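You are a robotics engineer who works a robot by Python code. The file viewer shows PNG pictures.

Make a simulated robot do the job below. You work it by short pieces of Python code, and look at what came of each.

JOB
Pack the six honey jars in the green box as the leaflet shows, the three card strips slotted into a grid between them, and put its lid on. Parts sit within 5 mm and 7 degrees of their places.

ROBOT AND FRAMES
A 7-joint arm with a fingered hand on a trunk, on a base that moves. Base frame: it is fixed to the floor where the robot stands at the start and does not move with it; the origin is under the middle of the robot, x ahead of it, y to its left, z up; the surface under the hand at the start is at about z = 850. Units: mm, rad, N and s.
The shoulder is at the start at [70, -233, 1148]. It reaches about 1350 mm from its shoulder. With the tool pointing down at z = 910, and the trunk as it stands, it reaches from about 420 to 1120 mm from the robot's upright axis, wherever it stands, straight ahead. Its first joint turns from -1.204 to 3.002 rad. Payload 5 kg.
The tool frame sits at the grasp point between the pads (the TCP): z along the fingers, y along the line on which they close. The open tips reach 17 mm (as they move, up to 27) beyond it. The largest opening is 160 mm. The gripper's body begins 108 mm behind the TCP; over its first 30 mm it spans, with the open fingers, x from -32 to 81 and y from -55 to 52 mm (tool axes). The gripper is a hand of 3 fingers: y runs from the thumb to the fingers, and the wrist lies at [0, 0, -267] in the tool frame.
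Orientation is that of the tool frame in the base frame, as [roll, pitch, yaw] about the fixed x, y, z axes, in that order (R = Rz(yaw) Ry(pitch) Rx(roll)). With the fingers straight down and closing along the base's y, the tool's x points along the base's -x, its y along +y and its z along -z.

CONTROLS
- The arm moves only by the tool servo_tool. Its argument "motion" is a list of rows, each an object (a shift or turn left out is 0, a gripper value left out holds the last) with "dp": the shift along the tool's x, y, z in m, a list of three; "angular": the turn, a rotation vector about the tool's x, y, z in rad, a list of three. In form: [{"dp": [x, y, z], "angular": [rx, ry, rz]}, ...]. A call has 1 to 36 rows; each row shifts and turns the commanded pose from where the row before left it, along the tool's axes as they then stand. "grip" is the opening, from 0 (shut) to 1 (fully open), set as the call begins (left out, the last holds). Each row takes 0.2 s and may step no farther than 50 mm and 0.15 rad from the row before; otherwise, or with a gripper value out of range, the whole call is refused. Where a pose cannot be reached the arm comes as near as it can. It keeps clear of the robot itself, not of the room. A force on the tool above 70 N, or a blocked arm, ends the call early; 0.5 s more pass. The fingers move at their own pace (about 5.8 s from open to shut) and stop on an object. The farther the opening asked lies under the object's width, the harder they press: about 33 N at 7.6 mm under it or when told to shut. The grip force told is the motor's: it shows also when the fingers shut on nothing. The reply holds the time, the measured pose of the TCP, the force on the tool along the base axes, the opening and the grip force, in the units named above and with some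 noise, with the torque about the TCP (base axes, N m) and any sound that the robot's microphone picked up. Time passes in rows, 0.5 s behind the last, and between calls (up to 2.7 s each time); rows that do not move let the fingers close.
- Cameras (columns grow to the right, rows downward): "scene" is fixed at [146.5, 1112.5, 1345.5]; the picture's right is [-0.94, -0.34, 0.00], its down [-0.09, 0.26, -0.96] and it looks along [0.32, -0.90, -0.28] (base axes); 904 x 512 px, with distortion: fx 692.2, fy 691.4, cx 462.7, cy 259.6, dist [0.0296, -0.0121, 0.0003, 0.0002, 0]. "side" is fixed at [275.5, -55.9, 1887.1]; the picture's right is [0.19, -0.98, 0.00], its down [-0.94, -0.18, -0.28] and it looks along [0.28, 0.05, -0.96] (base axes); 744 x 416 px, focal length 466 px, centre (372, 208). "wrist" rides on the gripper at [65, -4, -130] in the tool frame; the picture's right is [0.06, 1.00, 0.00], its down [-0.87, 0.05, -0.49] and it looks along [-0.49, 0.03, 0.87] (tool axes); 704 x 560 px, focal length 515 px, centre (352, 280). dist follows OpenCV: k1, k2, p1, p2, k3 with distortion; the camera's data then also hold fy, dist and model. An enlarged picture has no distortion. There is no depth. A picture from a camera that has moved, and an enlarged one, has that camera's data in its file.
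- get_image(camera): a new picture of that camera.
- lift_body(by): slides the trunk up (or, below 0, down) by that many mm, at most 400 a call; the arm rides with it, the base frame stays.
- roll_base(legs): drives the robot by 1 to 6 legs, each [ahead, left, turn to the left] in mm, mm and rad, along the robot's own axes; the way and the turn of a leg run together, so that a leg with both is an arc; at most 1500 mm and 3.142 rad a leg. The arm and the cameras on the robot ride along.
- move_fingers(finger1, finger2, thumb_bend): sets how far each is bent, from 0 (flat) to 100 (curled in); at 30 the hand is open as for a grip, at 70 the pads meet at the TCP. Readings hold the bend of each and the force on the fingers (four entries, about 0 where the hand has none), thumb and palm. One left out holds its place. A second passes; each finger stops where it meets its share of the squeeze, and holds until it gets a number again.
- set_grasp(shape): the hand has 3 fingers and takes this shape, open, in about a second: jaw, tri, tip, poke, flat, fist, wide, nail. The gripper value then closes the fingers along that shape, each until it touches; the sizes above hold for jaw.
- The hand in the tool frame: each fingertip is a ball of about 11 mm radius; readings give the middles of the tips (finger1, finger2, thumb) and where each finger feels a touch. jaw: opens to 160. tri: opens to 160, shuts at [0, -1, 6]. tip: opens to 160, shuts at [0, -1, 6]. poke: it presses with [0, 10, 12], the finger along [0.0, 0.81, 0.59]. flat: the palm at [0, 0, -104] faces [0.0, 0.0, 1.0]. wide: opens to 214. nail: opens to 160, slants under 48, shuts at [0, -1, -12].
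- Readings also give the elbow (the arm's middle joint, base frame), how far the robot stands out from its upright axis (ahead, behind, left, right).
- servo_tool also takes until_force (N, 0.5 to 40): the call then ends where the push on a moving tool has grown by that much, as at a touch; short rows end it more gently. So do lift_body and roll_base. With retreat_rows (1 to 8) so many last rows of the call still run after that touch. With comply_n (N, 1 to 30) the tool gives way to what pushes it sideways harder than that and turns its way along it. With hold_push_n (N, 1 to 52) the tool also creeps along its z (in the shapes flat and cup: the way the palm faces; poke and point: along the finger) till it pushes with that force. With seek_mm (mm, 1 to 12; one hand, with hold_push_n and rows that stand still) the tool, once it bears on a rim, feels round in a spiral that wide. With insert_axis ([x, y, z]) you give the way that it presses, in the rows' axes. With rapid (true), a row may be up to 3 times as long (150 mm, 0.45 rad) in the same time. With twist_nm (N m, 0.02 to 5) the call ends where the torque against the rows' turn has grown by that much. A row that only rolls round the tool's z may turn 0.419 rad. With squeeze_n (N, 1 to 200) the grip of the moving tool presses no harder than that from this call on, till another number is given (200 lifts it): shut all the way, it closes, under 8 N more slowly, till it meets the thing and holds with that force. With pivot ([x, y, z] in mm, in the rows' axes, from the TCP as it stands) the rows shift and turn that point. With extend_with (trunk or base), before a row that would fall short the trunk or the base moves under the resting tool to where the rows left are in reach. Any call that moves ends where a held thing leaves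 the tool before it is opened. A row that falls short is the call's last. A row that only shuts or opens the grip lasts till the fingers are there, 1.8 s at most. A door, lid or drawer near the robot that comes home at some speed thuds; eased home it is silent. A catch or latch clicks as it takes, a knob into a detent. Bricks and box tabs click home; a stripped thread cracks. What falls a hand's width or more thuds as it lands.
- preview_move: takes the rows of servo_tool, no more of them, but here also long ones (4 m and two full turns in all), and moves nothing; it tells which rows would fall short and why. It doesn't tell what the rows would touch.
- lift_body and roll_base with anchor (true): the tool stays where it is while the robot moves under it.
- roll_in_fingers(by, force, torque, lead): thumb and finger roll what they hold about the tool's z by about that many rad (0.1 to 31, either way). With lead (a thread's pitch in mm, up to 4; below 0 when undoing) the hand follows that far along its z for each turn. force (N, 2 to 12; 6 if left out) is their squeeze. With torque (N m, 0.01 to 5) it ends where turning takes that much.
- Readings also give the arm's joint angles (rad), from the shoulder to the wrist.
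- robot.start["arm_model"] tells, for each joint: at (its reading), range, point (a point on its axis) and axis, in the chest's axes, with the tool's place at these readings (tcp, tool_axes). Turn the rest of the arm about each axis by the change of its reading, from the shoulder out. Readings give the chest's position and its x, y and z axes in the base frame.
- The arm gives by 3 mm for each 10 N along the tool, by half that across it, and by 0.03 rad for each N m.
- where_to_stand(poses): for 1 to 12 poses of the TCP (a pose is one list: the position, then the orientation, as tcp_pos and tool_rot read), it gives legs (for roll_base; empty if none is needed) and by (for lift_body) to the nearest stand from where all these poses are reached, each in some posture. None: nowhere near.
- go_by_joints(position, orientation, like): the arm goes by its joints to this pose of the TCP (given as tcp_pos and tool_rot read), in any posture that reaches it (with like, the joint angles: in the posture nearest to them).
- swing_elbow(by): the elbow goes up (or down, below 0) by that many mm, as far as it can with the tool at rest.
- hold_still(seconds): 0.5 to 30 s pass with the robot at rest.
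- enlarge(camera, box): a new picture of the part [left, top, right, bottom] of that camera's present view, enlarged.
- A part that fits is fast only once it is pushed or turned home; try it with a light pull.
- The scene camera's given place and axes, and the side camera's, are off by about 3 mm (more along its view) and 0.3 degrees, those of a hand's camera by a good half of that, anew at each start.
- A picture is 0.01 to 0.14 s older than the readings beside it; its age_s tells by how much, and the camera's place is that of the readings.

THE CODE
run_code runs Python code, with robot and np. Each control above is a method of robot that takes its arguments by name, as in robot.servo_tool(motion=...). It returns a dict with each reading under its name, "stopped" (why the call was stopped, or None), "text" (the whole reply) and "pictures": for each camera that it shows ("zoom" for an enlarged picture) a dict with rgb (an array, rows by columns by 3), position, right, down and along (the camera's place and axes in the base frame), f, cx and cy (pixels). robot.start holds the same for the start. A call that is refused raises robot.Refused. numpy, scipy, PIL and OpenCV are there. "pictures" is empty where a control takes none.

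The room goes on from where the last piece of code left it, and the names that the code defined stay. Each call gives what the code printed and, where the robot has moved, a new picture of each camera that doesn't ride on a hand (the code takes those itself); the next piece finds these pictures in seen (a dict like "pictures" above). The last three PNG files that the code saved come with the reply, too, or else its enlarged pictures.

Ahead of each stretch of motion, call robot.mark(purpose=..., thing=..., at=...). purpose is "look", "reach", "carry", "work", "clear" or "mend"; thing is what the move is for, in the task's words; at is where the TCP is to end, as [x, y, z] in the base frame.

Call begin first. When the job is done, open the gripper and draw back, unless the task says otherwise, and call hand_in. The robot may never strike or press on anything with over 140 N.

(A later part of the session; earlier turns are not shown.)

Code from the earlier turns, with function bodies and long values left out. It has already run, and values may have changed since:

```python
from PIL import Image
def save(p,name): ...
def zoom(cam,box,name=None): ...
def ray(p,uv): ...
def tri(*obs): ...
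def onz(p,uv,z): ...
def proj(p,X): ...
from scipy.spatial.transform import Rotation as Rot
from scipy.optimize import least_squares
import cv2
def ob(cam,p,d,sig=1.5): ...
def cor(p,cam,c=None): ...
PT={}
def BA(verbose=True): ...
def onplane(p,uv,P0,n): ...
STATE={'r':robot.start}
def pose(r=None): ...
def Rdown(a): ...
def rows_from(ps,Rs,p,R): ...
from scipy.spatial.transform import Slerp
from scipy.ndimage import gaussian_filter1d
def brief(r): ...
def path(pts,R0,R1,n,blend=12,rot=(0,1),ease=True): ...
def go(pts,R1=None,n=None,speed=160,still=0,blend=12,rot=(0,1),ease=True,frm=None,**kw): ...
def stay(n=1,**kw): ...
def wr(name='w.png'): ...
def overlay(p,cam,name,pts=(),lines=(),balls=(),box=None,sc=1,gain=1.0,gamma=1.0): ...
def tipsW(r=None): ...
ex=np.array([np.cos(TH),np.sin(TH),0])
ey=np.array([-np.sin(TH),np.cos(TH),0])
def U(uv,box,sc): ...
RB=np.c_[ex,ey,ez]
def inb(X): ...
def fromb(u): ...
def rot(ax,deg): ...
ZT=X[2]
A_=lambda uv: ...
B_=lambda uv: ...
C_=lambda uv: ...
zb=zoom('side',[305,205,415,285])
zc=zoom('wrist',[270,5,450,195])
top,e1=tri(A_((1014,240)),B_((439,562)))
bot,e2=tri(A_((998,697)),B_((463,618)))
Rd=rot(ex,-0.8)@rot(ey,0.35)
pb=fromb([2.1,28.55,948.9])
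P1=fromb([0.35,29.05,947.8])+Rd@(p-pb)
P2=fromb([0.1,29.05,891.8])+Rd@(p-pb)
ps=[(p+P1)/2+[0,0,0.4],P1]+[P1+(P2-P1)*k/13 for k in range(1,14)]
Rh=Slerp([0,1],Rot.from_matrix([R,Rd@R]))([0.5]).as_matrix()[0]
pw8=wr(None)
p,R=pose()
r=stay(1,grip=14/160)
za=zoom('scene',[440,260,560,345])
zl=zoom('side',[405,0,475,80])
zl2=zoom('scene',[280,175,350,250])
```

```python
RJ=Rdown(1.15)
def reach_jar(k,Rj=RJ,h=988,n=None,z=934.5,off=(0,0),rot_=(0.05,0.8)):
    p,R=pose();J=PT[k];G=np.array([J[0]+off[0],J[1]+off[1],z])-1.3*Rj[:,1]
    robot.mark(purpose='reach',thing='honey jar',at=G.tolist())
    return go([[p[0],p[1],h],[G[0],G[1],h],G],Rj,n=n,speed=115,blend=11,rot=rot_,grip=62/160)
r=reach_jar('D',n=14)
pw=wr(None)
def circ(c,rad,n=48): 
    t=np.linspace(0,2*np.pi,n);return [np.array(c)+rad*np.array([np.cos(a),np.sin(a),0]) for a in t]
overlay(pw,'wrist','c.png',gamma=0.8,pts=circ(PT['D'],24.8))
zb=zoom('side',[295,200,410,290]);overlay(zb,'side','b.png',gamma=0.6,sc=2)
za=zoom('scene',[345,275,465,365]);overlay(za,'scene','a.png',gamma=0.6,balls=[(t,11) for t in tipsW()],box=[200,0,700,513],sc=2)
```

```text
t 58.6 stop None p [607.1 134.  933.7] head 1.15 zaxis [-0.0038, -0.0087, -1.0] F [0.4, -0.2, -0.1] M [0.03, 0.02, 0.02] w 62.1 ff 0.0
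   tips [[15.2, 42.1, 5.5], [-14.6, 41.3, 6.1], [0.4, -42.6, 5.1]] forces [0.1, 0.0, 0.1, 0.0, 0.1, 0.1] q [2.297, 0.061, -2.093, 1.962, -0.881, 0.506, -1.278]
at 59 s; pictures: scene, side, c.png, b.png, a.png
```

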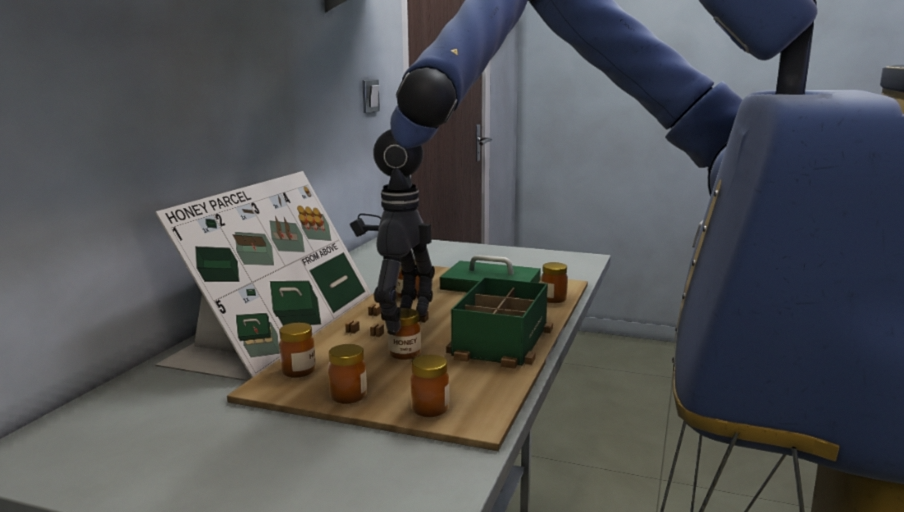

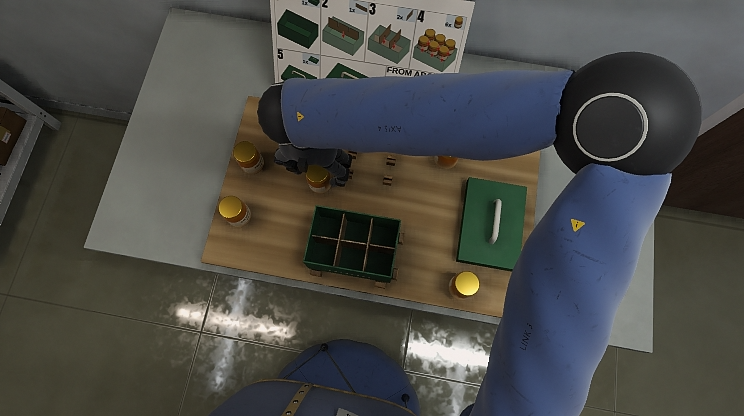

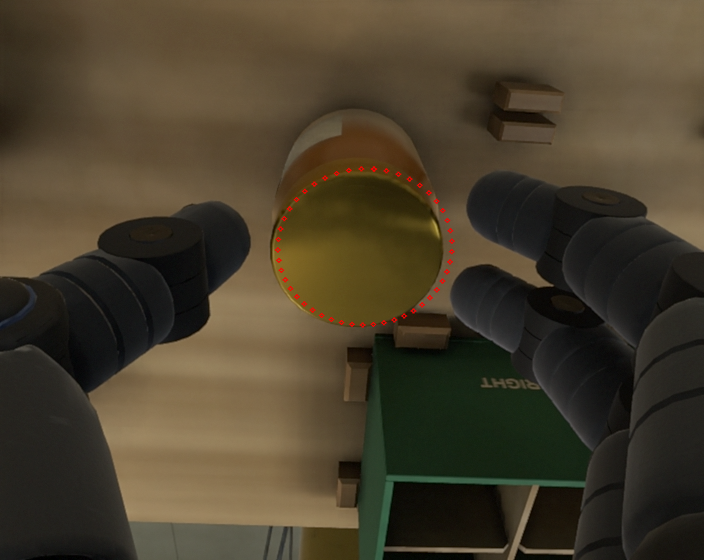

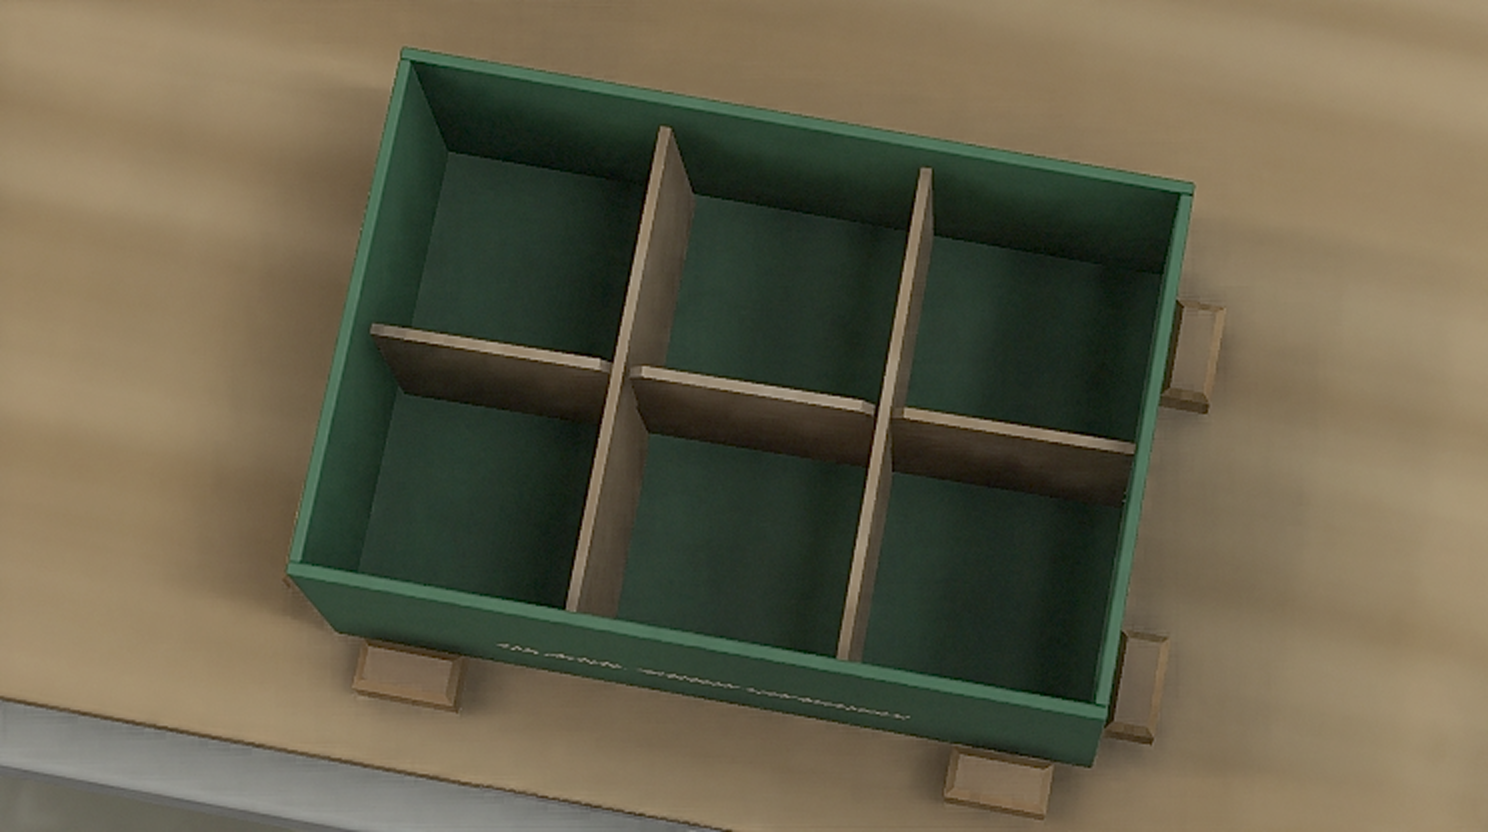

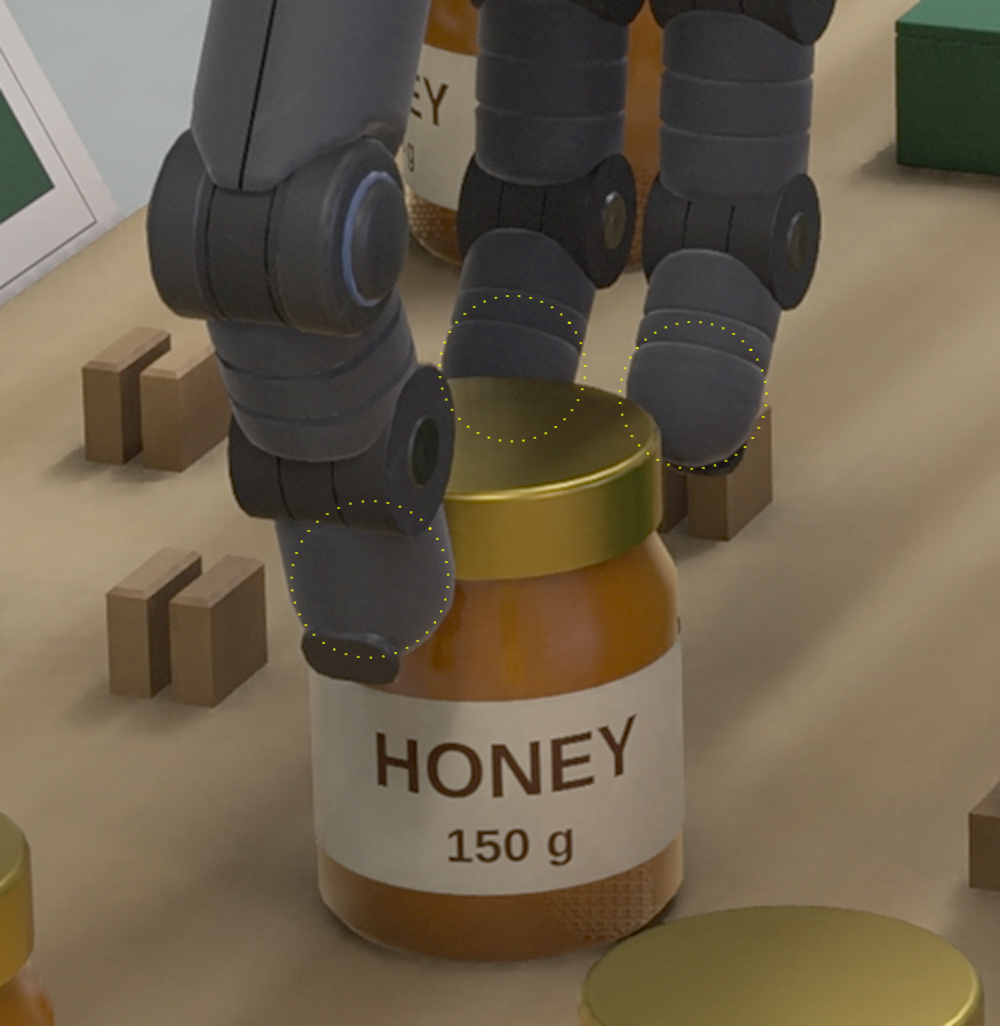

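```python
from scipy.ndimage import map_coordinates, gaussian_filter
cb=cor(zb,'side');ca=cor(za,'scene')
def sb(uv,z): return inb(onz(cb,np.array(uv)/2,z))[:2]
print('strip +y',sb((665,128),ZT),sb((572,606),ZT),'strip -y',sb((926,169),ZT),sb((843,656),ZT),'long',sb((371,328),ZT),sb((1134,448),ZT))
o,d1=ray(ca,U((313,720),[200,0],2));o,d2=ray(ca,U((682,720),[200,0],2));print('body dia',np.linalg.norm(d1-d2)*np.linalg.norm(PT['D']-[0,0,45]-o))
def toolcam(pic,r=None):
    p,R=pose(r);c=cor(pic,'wrist');q=dict(c)
    q['position']=R.T@(c['position']-p)
    for k in ('right','down','along'): q[k]=R.T@c[k]
    return q
TC={k:v for k,v in toolcam(pw).items() if k!='rgb'};print(TC)
def capfit(pic,c0=(0,0,0),rad=24.6,zfix=None,name='c.png',arc=(75,285)):
    im=np.asarray(pic['rgb']).astype(float);im=gaussian_filter(im,(0.8,0.8,0))
    Y=(im[...,1]-im[...,2]-0.8*np.abs(im[...,0]*0.82-im[...,1]))/(im[...,1]+im[...,2]+12)
    c=np.array(c0,float);t=np.radians(np.linspace(arc[0],arc[1],70))
    if zfix is not None: c[2]=zfix
    for W in (6,3,1.5):
        E=[]
        for a in t:
            rs=np.linspace(rad-W,rad+W,61);q=proj(TC,c+np.outer(rs,[np.cos(a),np.sin(a),0]))
            v=map_coordinates(Y,[q[:,1]-0.5,q[:,0]-0.5],order=1);g=np.gradient(gaussian_filter1d(v,1.5));E.append(q[np.argmin(g)])
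        E=np.array(E)
        def res(x):
            z=x[2] if zfix is None else zfix
            return np.array([np.linalg.norm(onz(TC,e,z)[:2]-x[:2])-rad for e in E]+[0.02*(x[2]-c0[2])])
        s=least_squares(res,c,loss='cauchy',f_scale=0.2);c=s.x.copy()
        if zfix is not None: c[2]=zfix
    out=np.ascontiguousarray((255*(np.asarray(pic['rgb'])/255.)**0.7).astype(np.uint8))
    for e in E: cv2.circle(out,(int(e[0]),int(e[1])),1,(0,255,255),-1)
    for e in proj(TC,np.array(circ(c,rad))): cv2.circle(out,(int(e[0]),int(e[1])),1,(255,0,0),-1)
    if name: Image.fromarray(out).save(name)
    print('cap in tool',c,'med res %.2f'%np.median(np.abs(s.fun)));return c
capfit(pw);cD=capfit(pw,zfix=0.0)
```

```text
strip +y [57.12 30.55] [-54.81  29.54] strip -y [ 58.1  -30.13] [-55.12 -31.79] long [-0.79 86.99] [  2.48 -87.59]
body dia 54.24123241398212
{'position': array([  66.46,   -6.97, -132.56]), 'right': array([ 0.06,  1.  , -0.  ]), 'down': array([-0.87,  0.05, -0.49]), 'along': array([-0.49,  0.03,  0.87]), 'f': 515.0, 'cx': 352.0, 'cy': 280.0, 'age_s': 0.053}
cap in tool [-0.28 -1.09 -0.36] med res 0.09
cap in tool [-0.52 -1.07  0.  ] med res 0.10
at 59 s; pictures: c.png
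```

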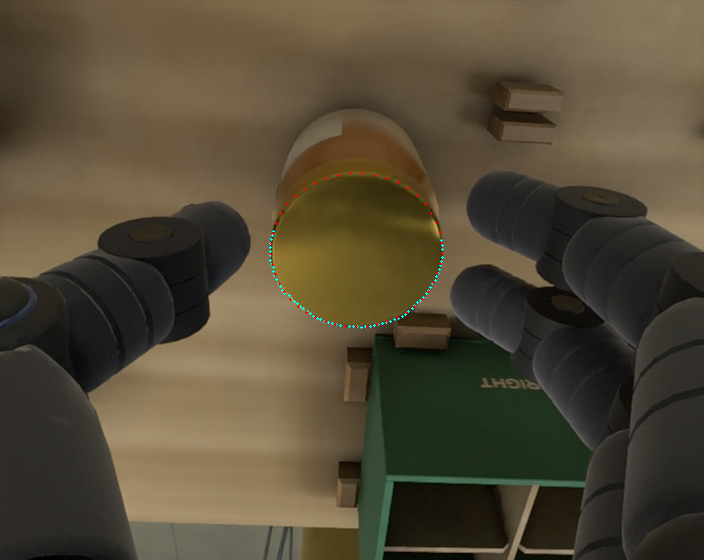

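```python
CELL={'mf':(30.5,-0.1),'mn':(-29.0,-0.8),'pf':(30.0,60.15),'pn':(-29.5,59.75),'nf':(31.1,-60.1),'nn':(-28.5,-60.6)}
def grip_jar(d,sq=20):
    r=robot.servo_tool(motion=[{'dp':(np.array(d)/1000).tolist()}]+[{'dp':[0,0,0]}]*4,grip=0.2,squeeze_n=sq);STATE['r']=r;brief(r);return r
def carry_jar(cell,Rj=None,n=None,off=(0,0),rot_=(0.25,0.98)):
    p,R=pose();Rj=R if Rj is None else Rj
    T=fromb([CELL[cell][0]+off[0],CELL[cell][1]+off[1],1024])-0.5*Rj[:,1]
    robot.mark(purpose='carry',thing='honey jar',at=[T[0],T[1],955])
    d=(p-T)[:2];d=d/np.linalg.norm(d)*10
    return go([[p[0],p[1],1040],[T[0]+d[0],T[1]+d[1],1040],T],Rj,n=n,speed=105,blend=12,rot=rot_)
r=grip_jar([-0.3,-1.6,-0.2])
assert min(r['finger forces'][0],r['finger forces'][1],r['finger forces'][4])>3
pg=wr(None);cg=capfit(pg,arc=(150,210),zfix=0,name=None)
r=carry_jar('mf')
def look3(sbox=[440,245,560,330]):
    global za,zb,pw,ca,cb
    za=zoom('scene',sbox);overlay(za,'scene','a.png',gamma=0.6,box=[130,0,780,513],sc=2)
    zb=zoom('side',[295,200,410,290]);overlay(zb,'side','b.png',gamma=0.6,sc=2)
    pw=wr(None);overlay(pw,'wrist','c.png',gamma=0.6,sc=2,box=[100,0,604,400])
    ca=cor(za,'scene');cb=cor(zb,'side')
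look3()
```

```text
t 59.7 stop None p [607.6 135.9 933.7] head 1.15 zaxis [-0.0018, -0.0086, -1.0] F [-0.5, 0.5, -1.2] M [0.01, 0.0, -0.01] w 41.9 ff 19.8
   tips [[14.7, 31.1, 6.2], [-14.8, 31.1, 6.8], [0.6, -30.7, 4.3]] forces [8.0, 8.1, 0.0, 0.0, 16.9, 0.0] q [2.295, 0.059, -2.091, 1.96, -0.881, 0.506, -1.278]
    touch: [[10.9, 23.4, 5.9], [-10.1, 23.9, 5.7], [-0.4, -22.4, 5.6]]
cap in tool [-0.95  1.16  0.  ] med res 0.06
t 62.6 stop None p [ 501.6   21.3 1024.4] head 1.09 zaxis [-0.0019, -0.0066, -1.0] F [-0.5, -1.0, -2.3] M [0.0, -0.02, 0.0] w 41.8 ff 19.8
   tips [[14.7, 31.1, 6.2], [-14.8, 31.1, 6.8], [0.6, -30.7, 4.3]] forces [8.6, 8.5, 0.0, 0.1, 17.4, 0.0] q [2.484, 0.304, -2.004, 2.267, -0.916, 0.588, -1.194]
    touch: [[11.4, 24.1, 5.8], [-10.5, 24.4, 5.8], [-0.2, -22.3, 5.1]]
at 63 s; pictures: scene, side, a.png, b.png, c.png
```

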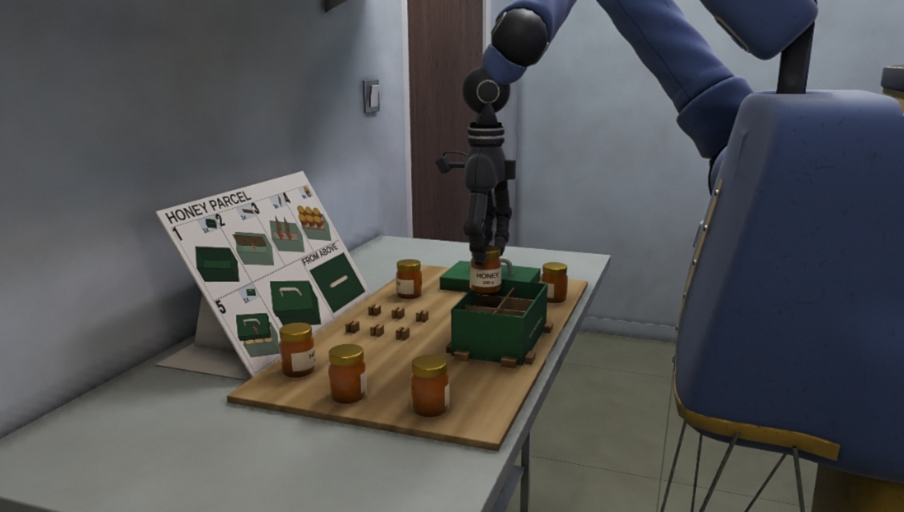

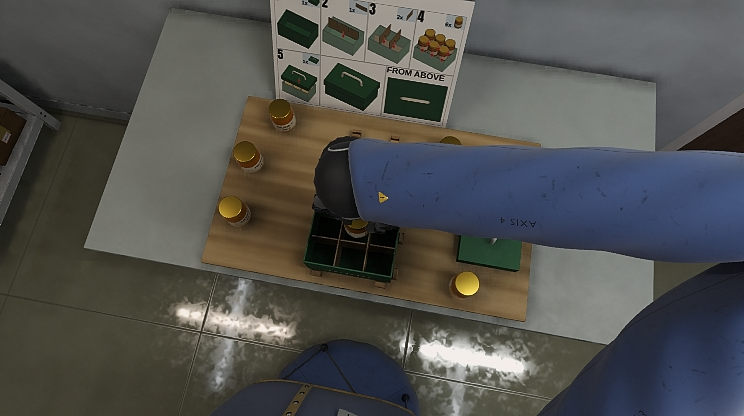

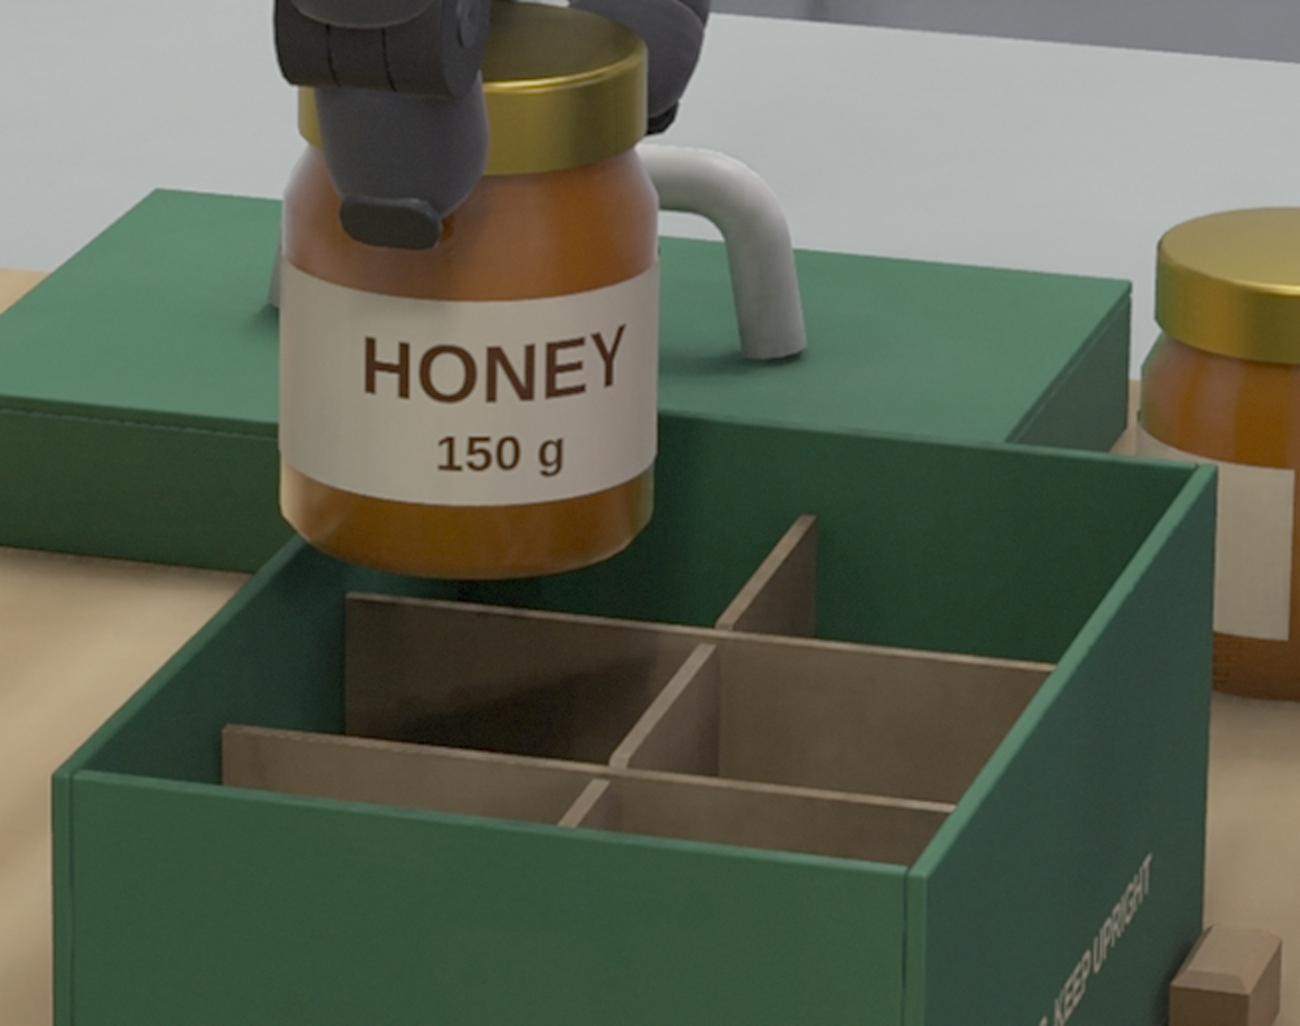

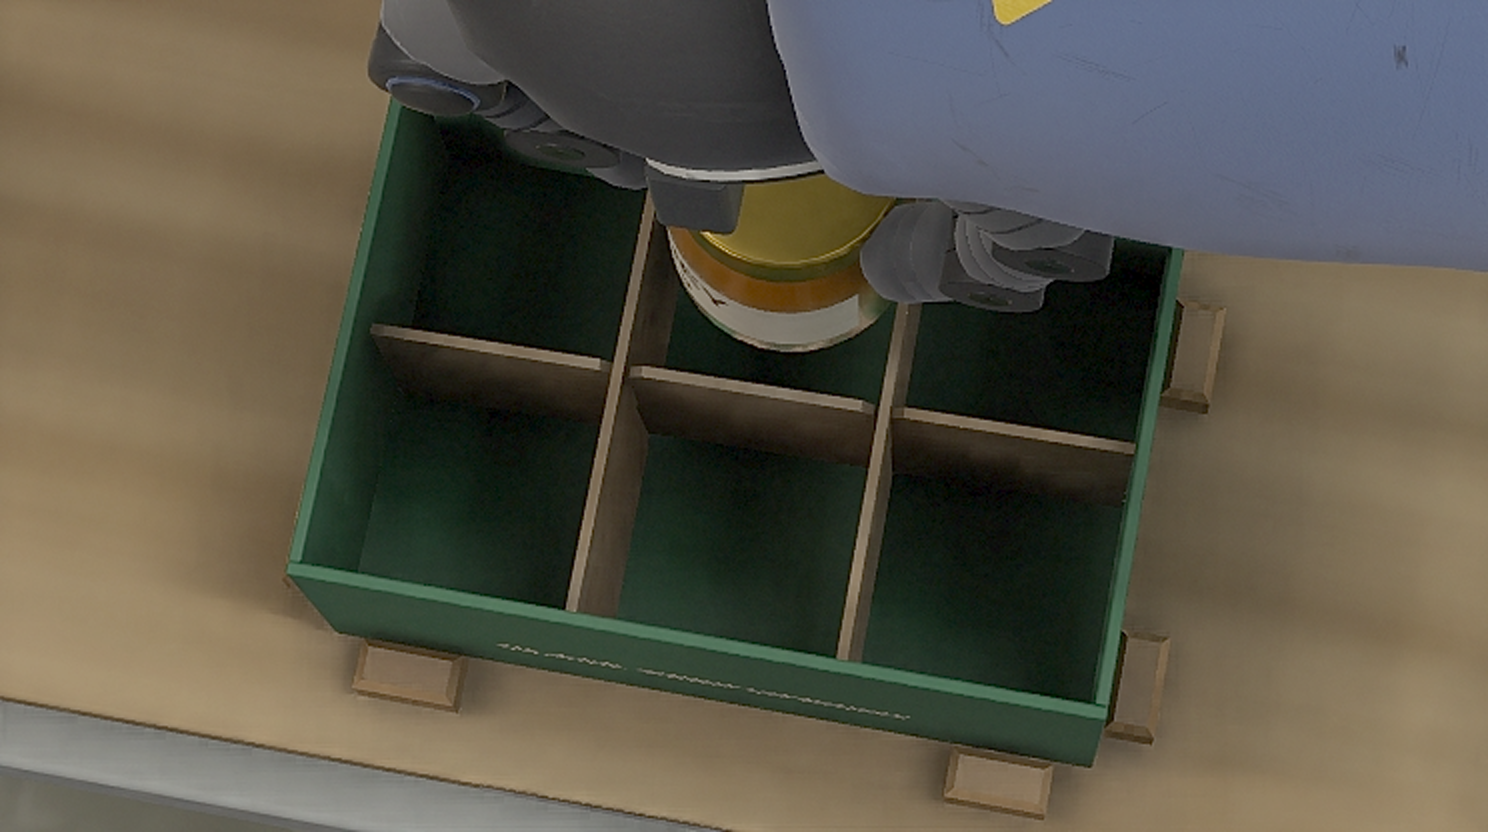

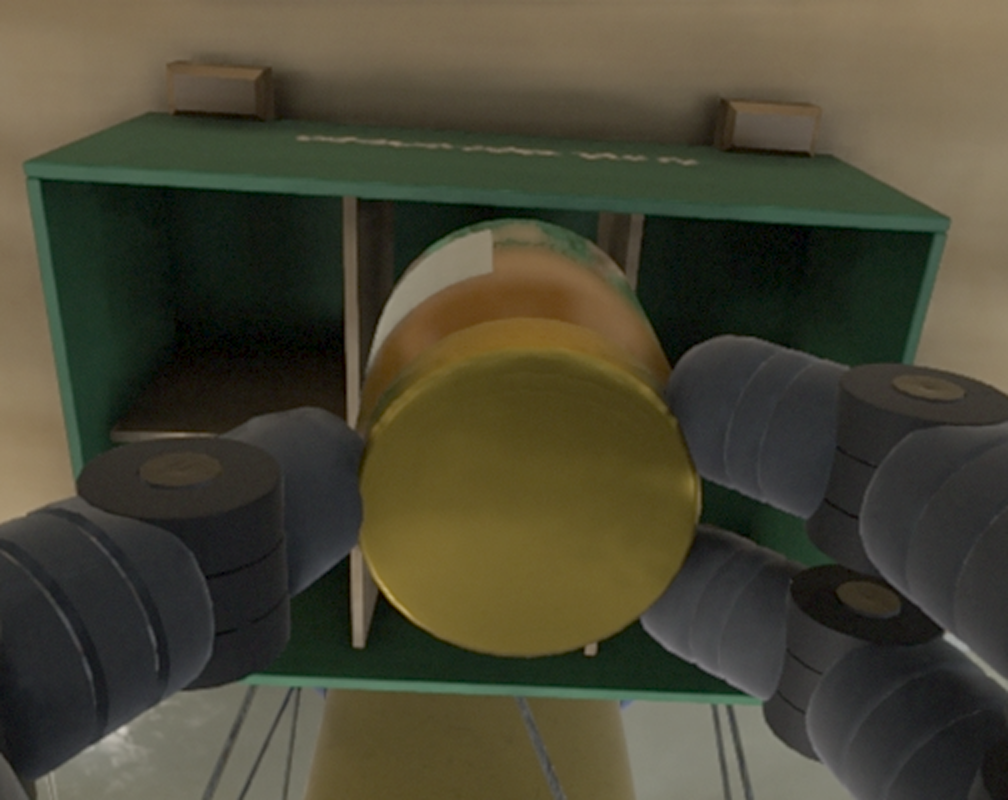

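```python
BODY=np.array([(0,24.0),(4,27.1),(49,27.1)]);CAPP=np.array([(60,24.65),(71.5,24.65),(72.6,23.6)])
def sdist(o,d,base,ax,prof):
    hs=np.linspace(prof[0,0],prof[-1,0],100);hs=np.unique(np.r_[hs,prof[:,0]]);rs=np.interp(hs,prof[:,0],prof[:,1])
    C=base+np.outer(hs,ax);t=((C-o)@ax)/(d@ax);X=o+np.outer(t,d)
    return (np.linalg.norm(X-C,axis=1)-rs).min()
def jarfit(picks,x0):
    rays=[(ray(c,uv),pr) for (c,uv),pr in picks]
    def un(x):
        ax=RB@np.array([x[3]/70,x[4]/70,1]);return fromb(x[:3]),ax/np.linalg.norm(ax)
    def res(x):
        b,ax=un(x);return np.r_[[sdist(o,d,b,ax,pr)/0.25 for (o,d),pr in rays],(x-x0)/[4,4,3,1.5,1.5]]
    s=least_squares(res,np.array(x0,float),diff_step=None,loss='soft_l1')
    print('jar base',s.x[:3],'top minus base',s.x[3:],'res',np.round(s.fun[:-5]*0.25,1));return s.x
pk=[(A_(u),BODY) for u in [(280,300),(280,500),(659,280),(654,500),(470,578)]]+[(A_(u),CAPP) for u in [(298,110),(647,80)]]+[(B_(u),BODY) for u in [(790,353),(720,330),(683,285),(668,235),(860,331),(885,308)]]
x=jarfit(pk,[30.5,0,952,0,0])
cg=capfit(pw,arc=(110,250),zfix=0,name=None)
cw=cor(pw,'wrist');W_=lambda uv:(cw,U(uv,[100,0],2))
p,R=pose();print('cap by wrist',inb(p+R@cg),'tcp',inb(p))
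print('rim corners by wrist',inb(onz(*W_((25,164)),945.2)),inb(onz(*W_((950,218)),945.2)))
x2=jarfit([(W_(u),BODY) for u in [(515,219),(440,244),(400,283),(368,365),(590,240),(630,285),(665,362)]]+[(W_(u),CAPP) for u in [(530,657),(701,495),(400,600),(640,615)]],[30.5,0,951,0,0])
```

```text
jar base [ 32.05  -4.59 953.27] top minus base [ 0.21 -0.83] res [ 0.3  0.3  0.  -0.2 -0.   0.3  0.4  0.6  0.4 -0.1  0.   0.2 -0. ]
cap in tool [-1.71  0.5   0.  ] med res 0.11
cap by wrist [  29.26   -3.11 1024.41] tcp [  30.97   -2.61 1024.4 ]
rim corners by wrist [ 59.54  94.59 945.2 ] [ 60.37 -87.25 945.2 ]
jar base [ 30.03  -1.7  952.59] top minus base [-0.55 -1.16] res [ 0.2 -0.3 -0.1  0.6  0.4 -0.1 -0.6  0.5  0.1 -0.5 -0.1]
at 63 s; pictures: none, as the robot has not moved
```

```python
def lower_jar(cell,x,zend,force=4.0):
    p,R=pose();Rd=rot(ex,np.degrees(x[4]/70))@rot(ey,-np.degrees(x[3]/70))
    pb=fromb(x[:3]);c=CELL[cell]
    P1=fromb([c[0],c[1],min(x[2],948)])+Rd@(p-pb);P2=fromb([c[0],c[1],zend])+Rd@(p-pb)
    m=int(np.ceil(np.linalg.norm(P2-P1)/4.9))
    ps=[(p+P1)/2+[0,0,0.25*(p[2]-P1[2])],P1]+[P1+(P2-P1)*k/m for k in range(1,m+1)]
    Rh=Slerp([0,1],Rot.from_matrix([R,Rd@R]))([0.5]).as_matrix()[0]
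    r=robot.servo_tool(motion=rows_from(ps,[Rh]+[Rd@R]*(m+1),p,R),until_force=force);STATE['r']=r;brief(r);return r
r=lower_jar('mf',[32.1,-4.75,953.3,0,-0.9],879.5)
look3([440,260,560,345])
```

```text
t 66.3 stop None p [500.8  28.4 949.6] head 1.09 zaxis [-0.0008, -0.0126, -0.9999] F [-0.9, 0.8, -2.3] M [0.0, -0.02, -0.03] w 41.8 ff 20.4
   tips [[14.7, 31.1, 6.2], [-14.8, 31.1, 6.8], [0.6, -30.7, 4.3]] forces [8.7, 8.7, 0.0, 0.0, 17.4, 0.0] q [2.375, 0.248, -2.04, 2.295, -0.897, 0.436, -1.154]
    touch: [[12.8, 24.4, 6.1], [-10.8, 24.2, 5.8], [-0.7, -22.0, 5.7]]
at 66 s; pictures: scene, side, a.png, b.png, c.png
```

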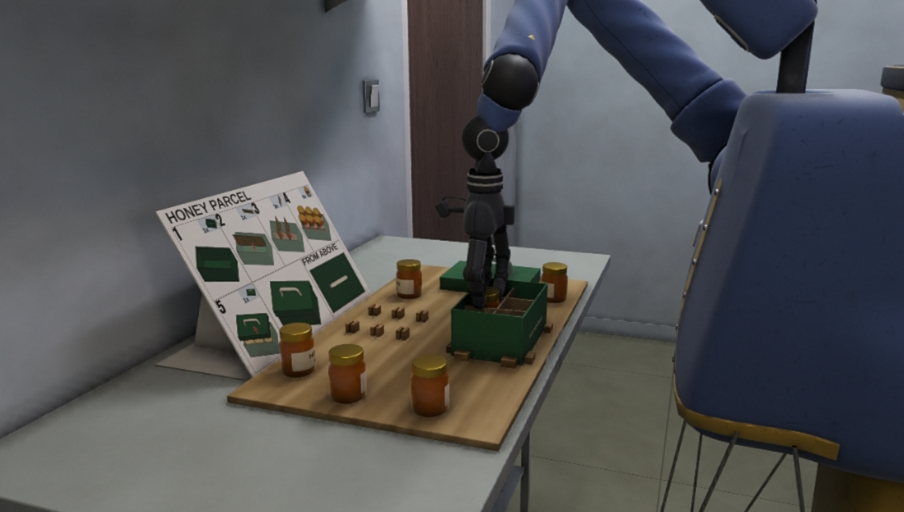

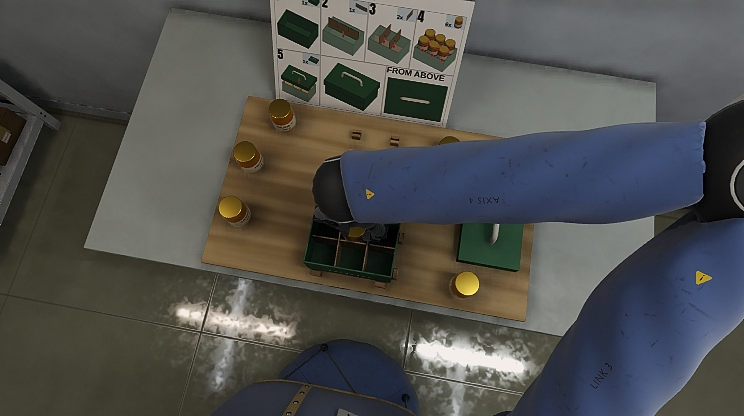

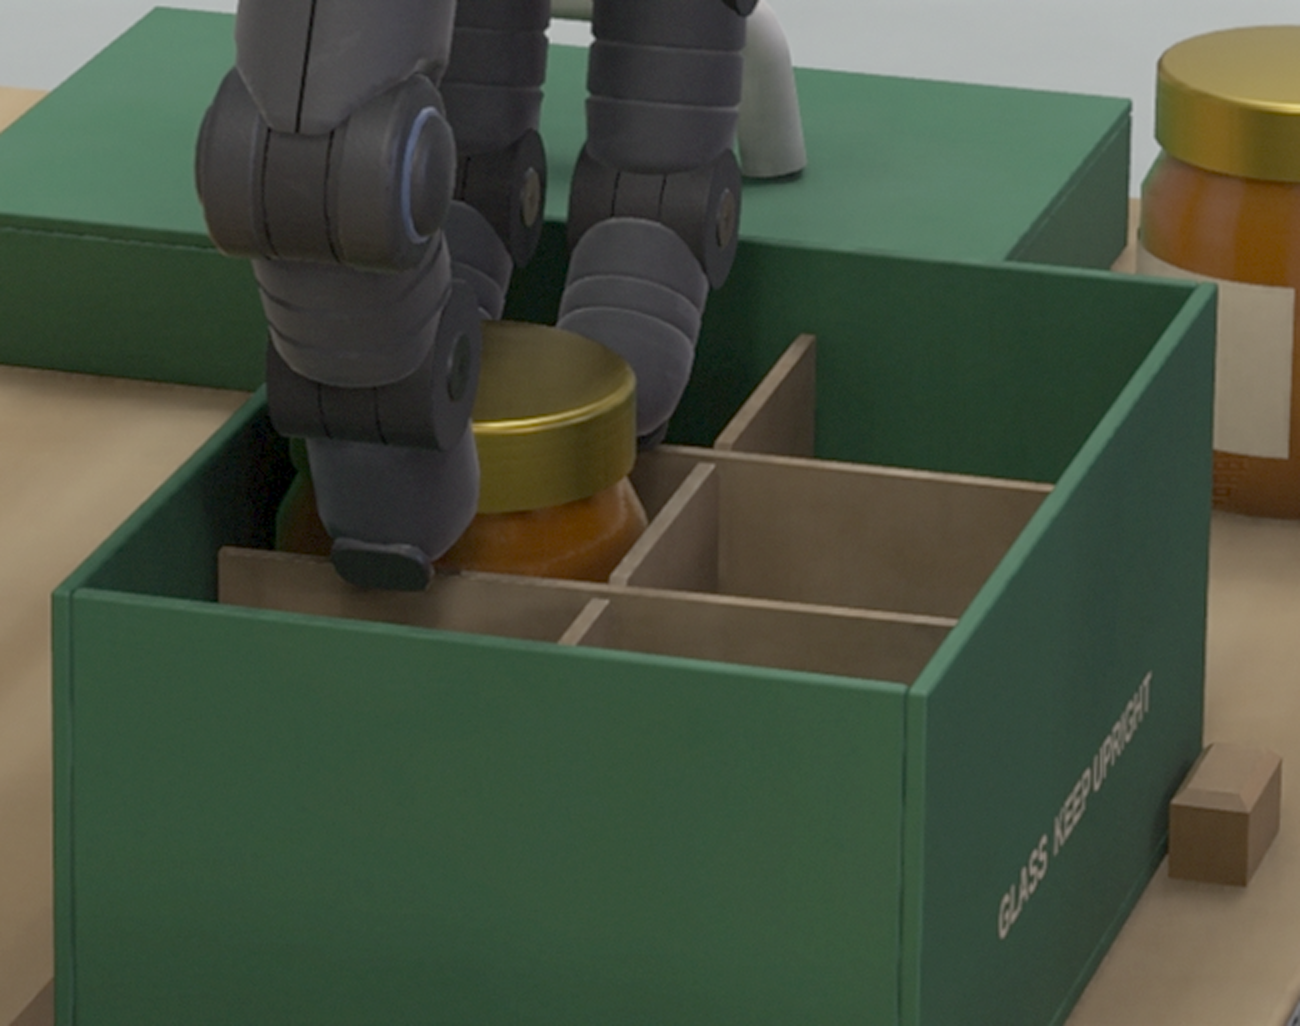

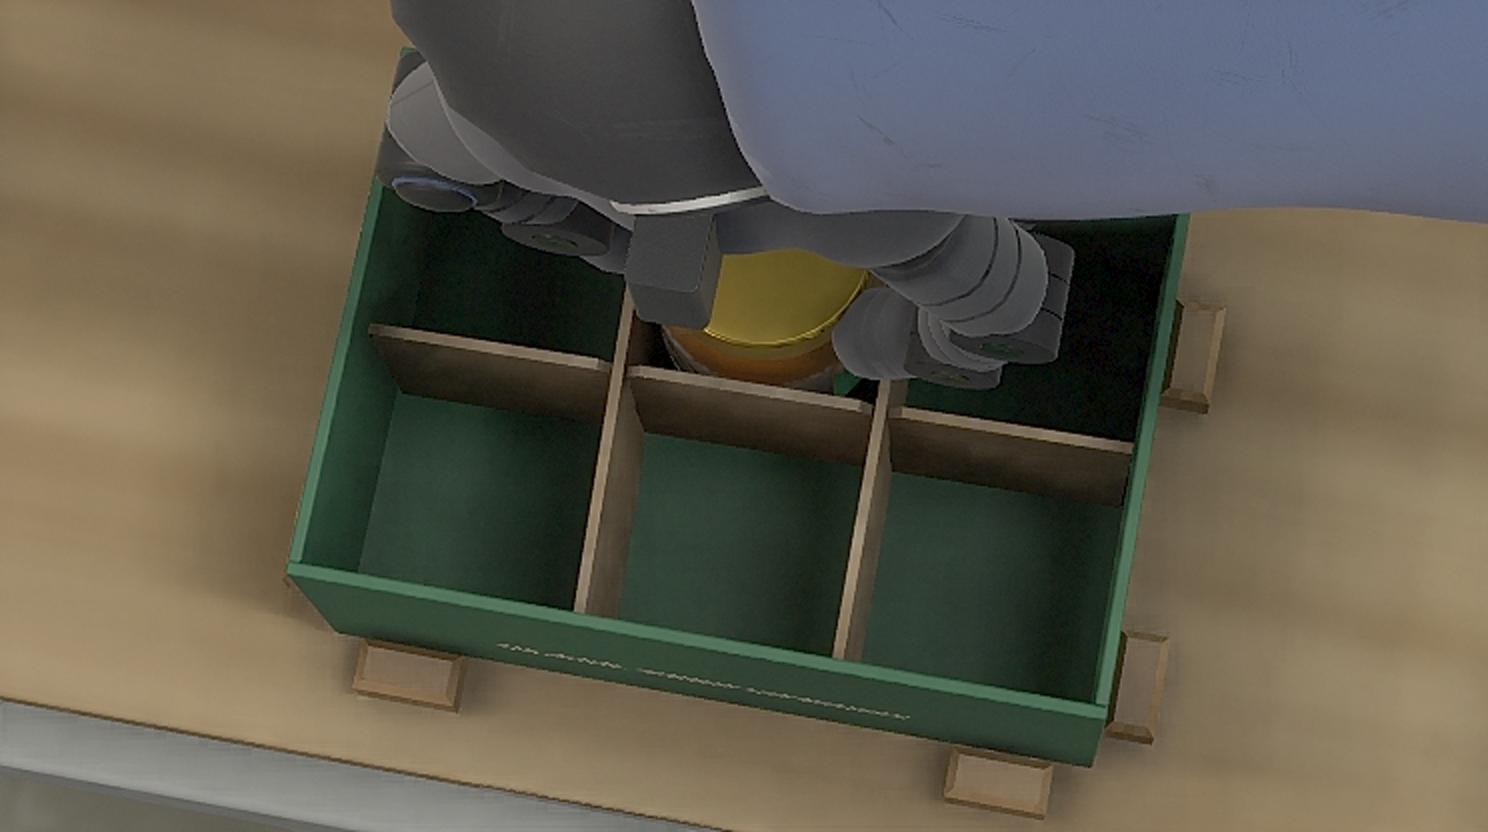

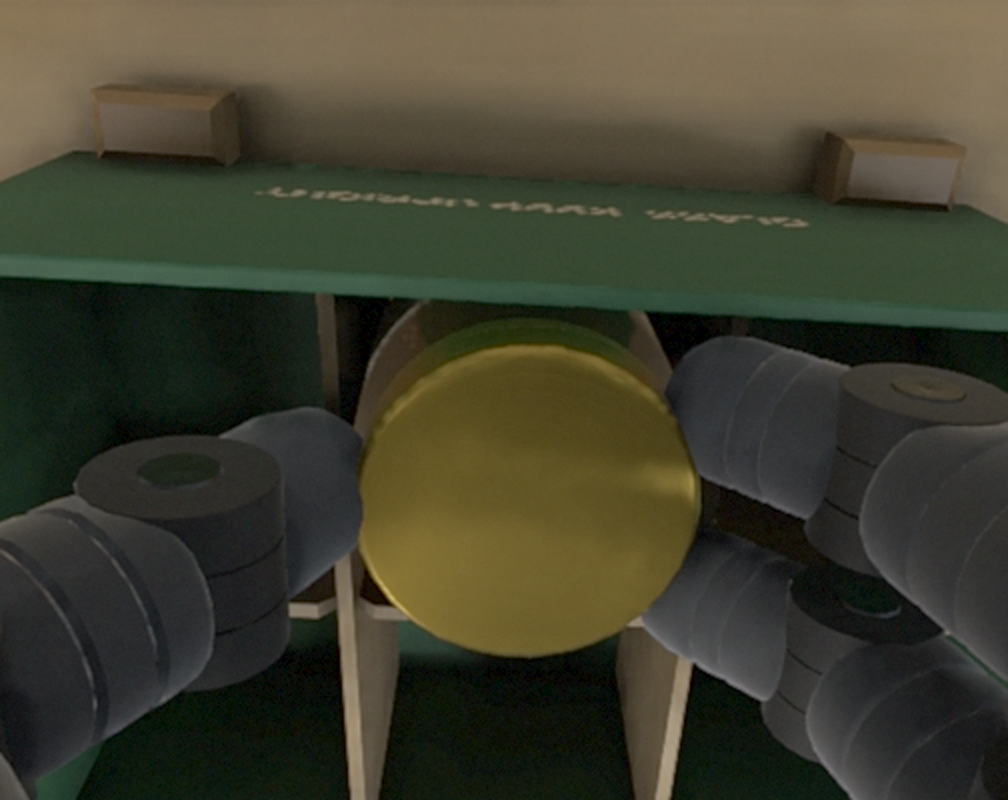

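```python
def release_jar():
    robot.mark(purpose='clear',thing='honey jar',at=pose()[0].tolist())
    return stay(1,grip=54/160)
r=release_jar();print(r['text'][-300:])
pw=wr(None);cg=capfit(pw,c0=(0,1,13),arc=(120,240),name='c.png')
za=zoom('scene',[440,260,560,345]);overlay(za,'scene','a.png',gamma=0.6)
```

```text
t 67.5 stop None p [500.6  28.3 949.9] head 1.03 zaxis [-0.0007, -0.0146, -0.9999] F [-0.2, 0.1, 0.1] M [0.01, -0.01, -0.02] w 53.3 ff 0.1
   tips [[15.4, 37.2, 6.2], [-16.3, 38.0, 6.3], [-0.6, -38.4, 5.5]] forces [0.0, 0.0, 0.1, 0.0, 0.1, 0.0] q [2.374, 0.248, -2.04, 2.293, -0.897, 0.436, -1.155]
oints allow a turn about the tool's z of: [4.189, -1.745]
trunk travel left (down, up): [-538.0, 402.0]
robot x, y, heading: [-0.8, -2.9, -0.001]
stands out: [590.0, 280.0, 280.0, 439.0]
chest position: [3.7, -1.7, 1147.5]
chest axes: [[1.0, 0.0, -0.0037], [0.0, 1.0, 0.0022], [0.0037, -0.0022, 1.0]]
cap in tool [ 2.8  -0.58  6.46] med res 0.08
at 68 s; pictures: scene, side, c.png, a.png
```

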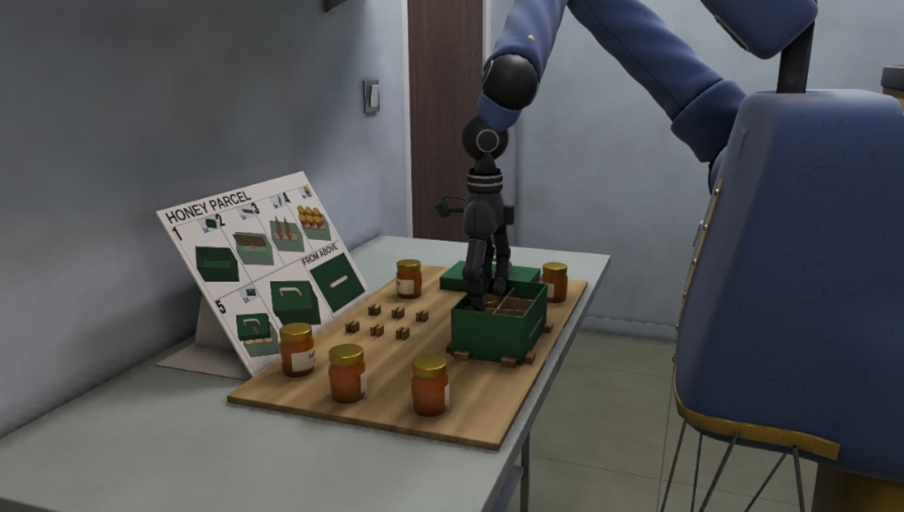

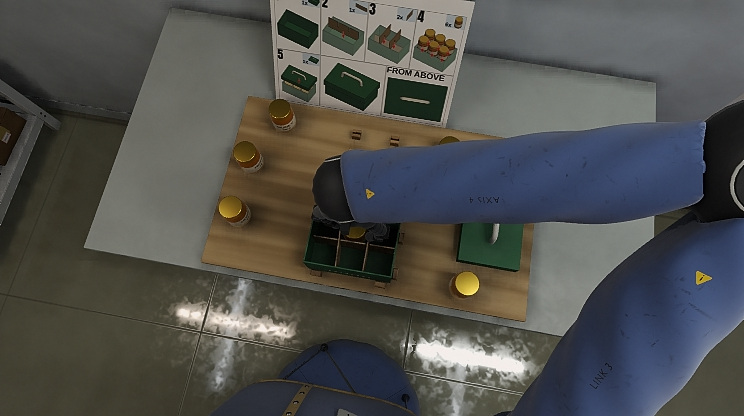

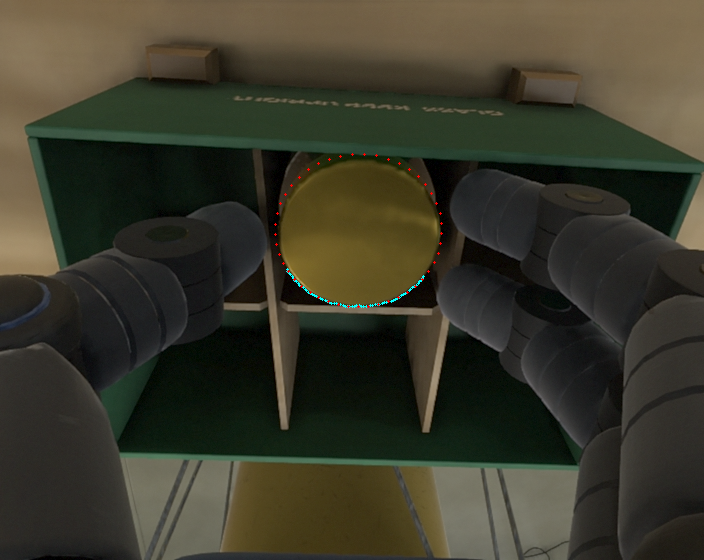

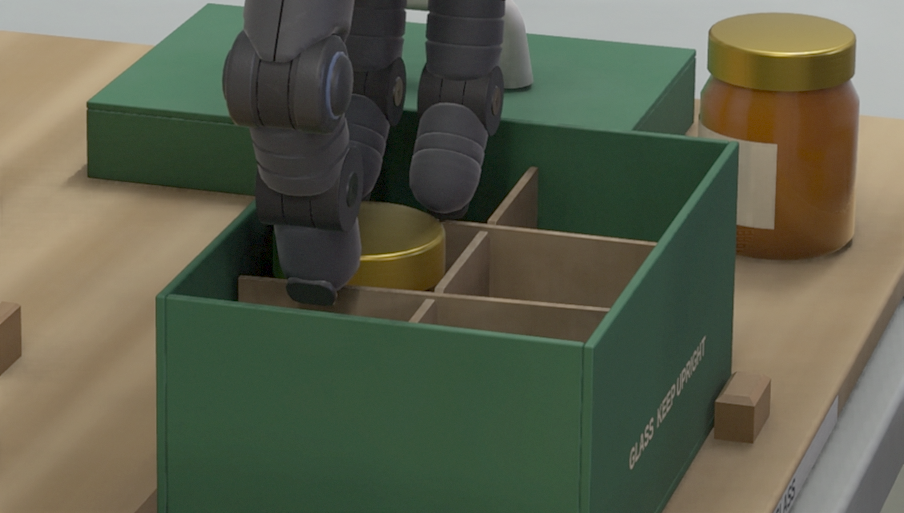

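```python
r=reach_jar('C',n=15,off=(-0.5,2.0))
pw=wr(None);cg=capfit(pw)
zb=zoom('side',[295,200,410,290]);overlay(zb,'side','b.png',gamma=0.6,sc=2)
```

```text
t 71.5 stop None p [493.2 298.3 933.7] head 1.38 zaxis [-0.004, -0.0017, -1.0] F [0.1, 0.2, 0.3] M [-0.01, 0.0, -0.01] w 61.9 ff 0.0
   tips [[14.6, 40.6, 6.4], [-14.9, 40.8, 6.0], [-0.2, -42.8, 4.8]] forces [0.0, 0.0, 0.0, 0.0, 0.0, 0.0] q [2.306, -0.197, -1.92, 1.89, -0.862, 0.531, -1.014]
cap in tool [ 0.81  1.19 -0.86] med res 0.07
at 72 s; pictures: scene, side, c.png, b.png
```

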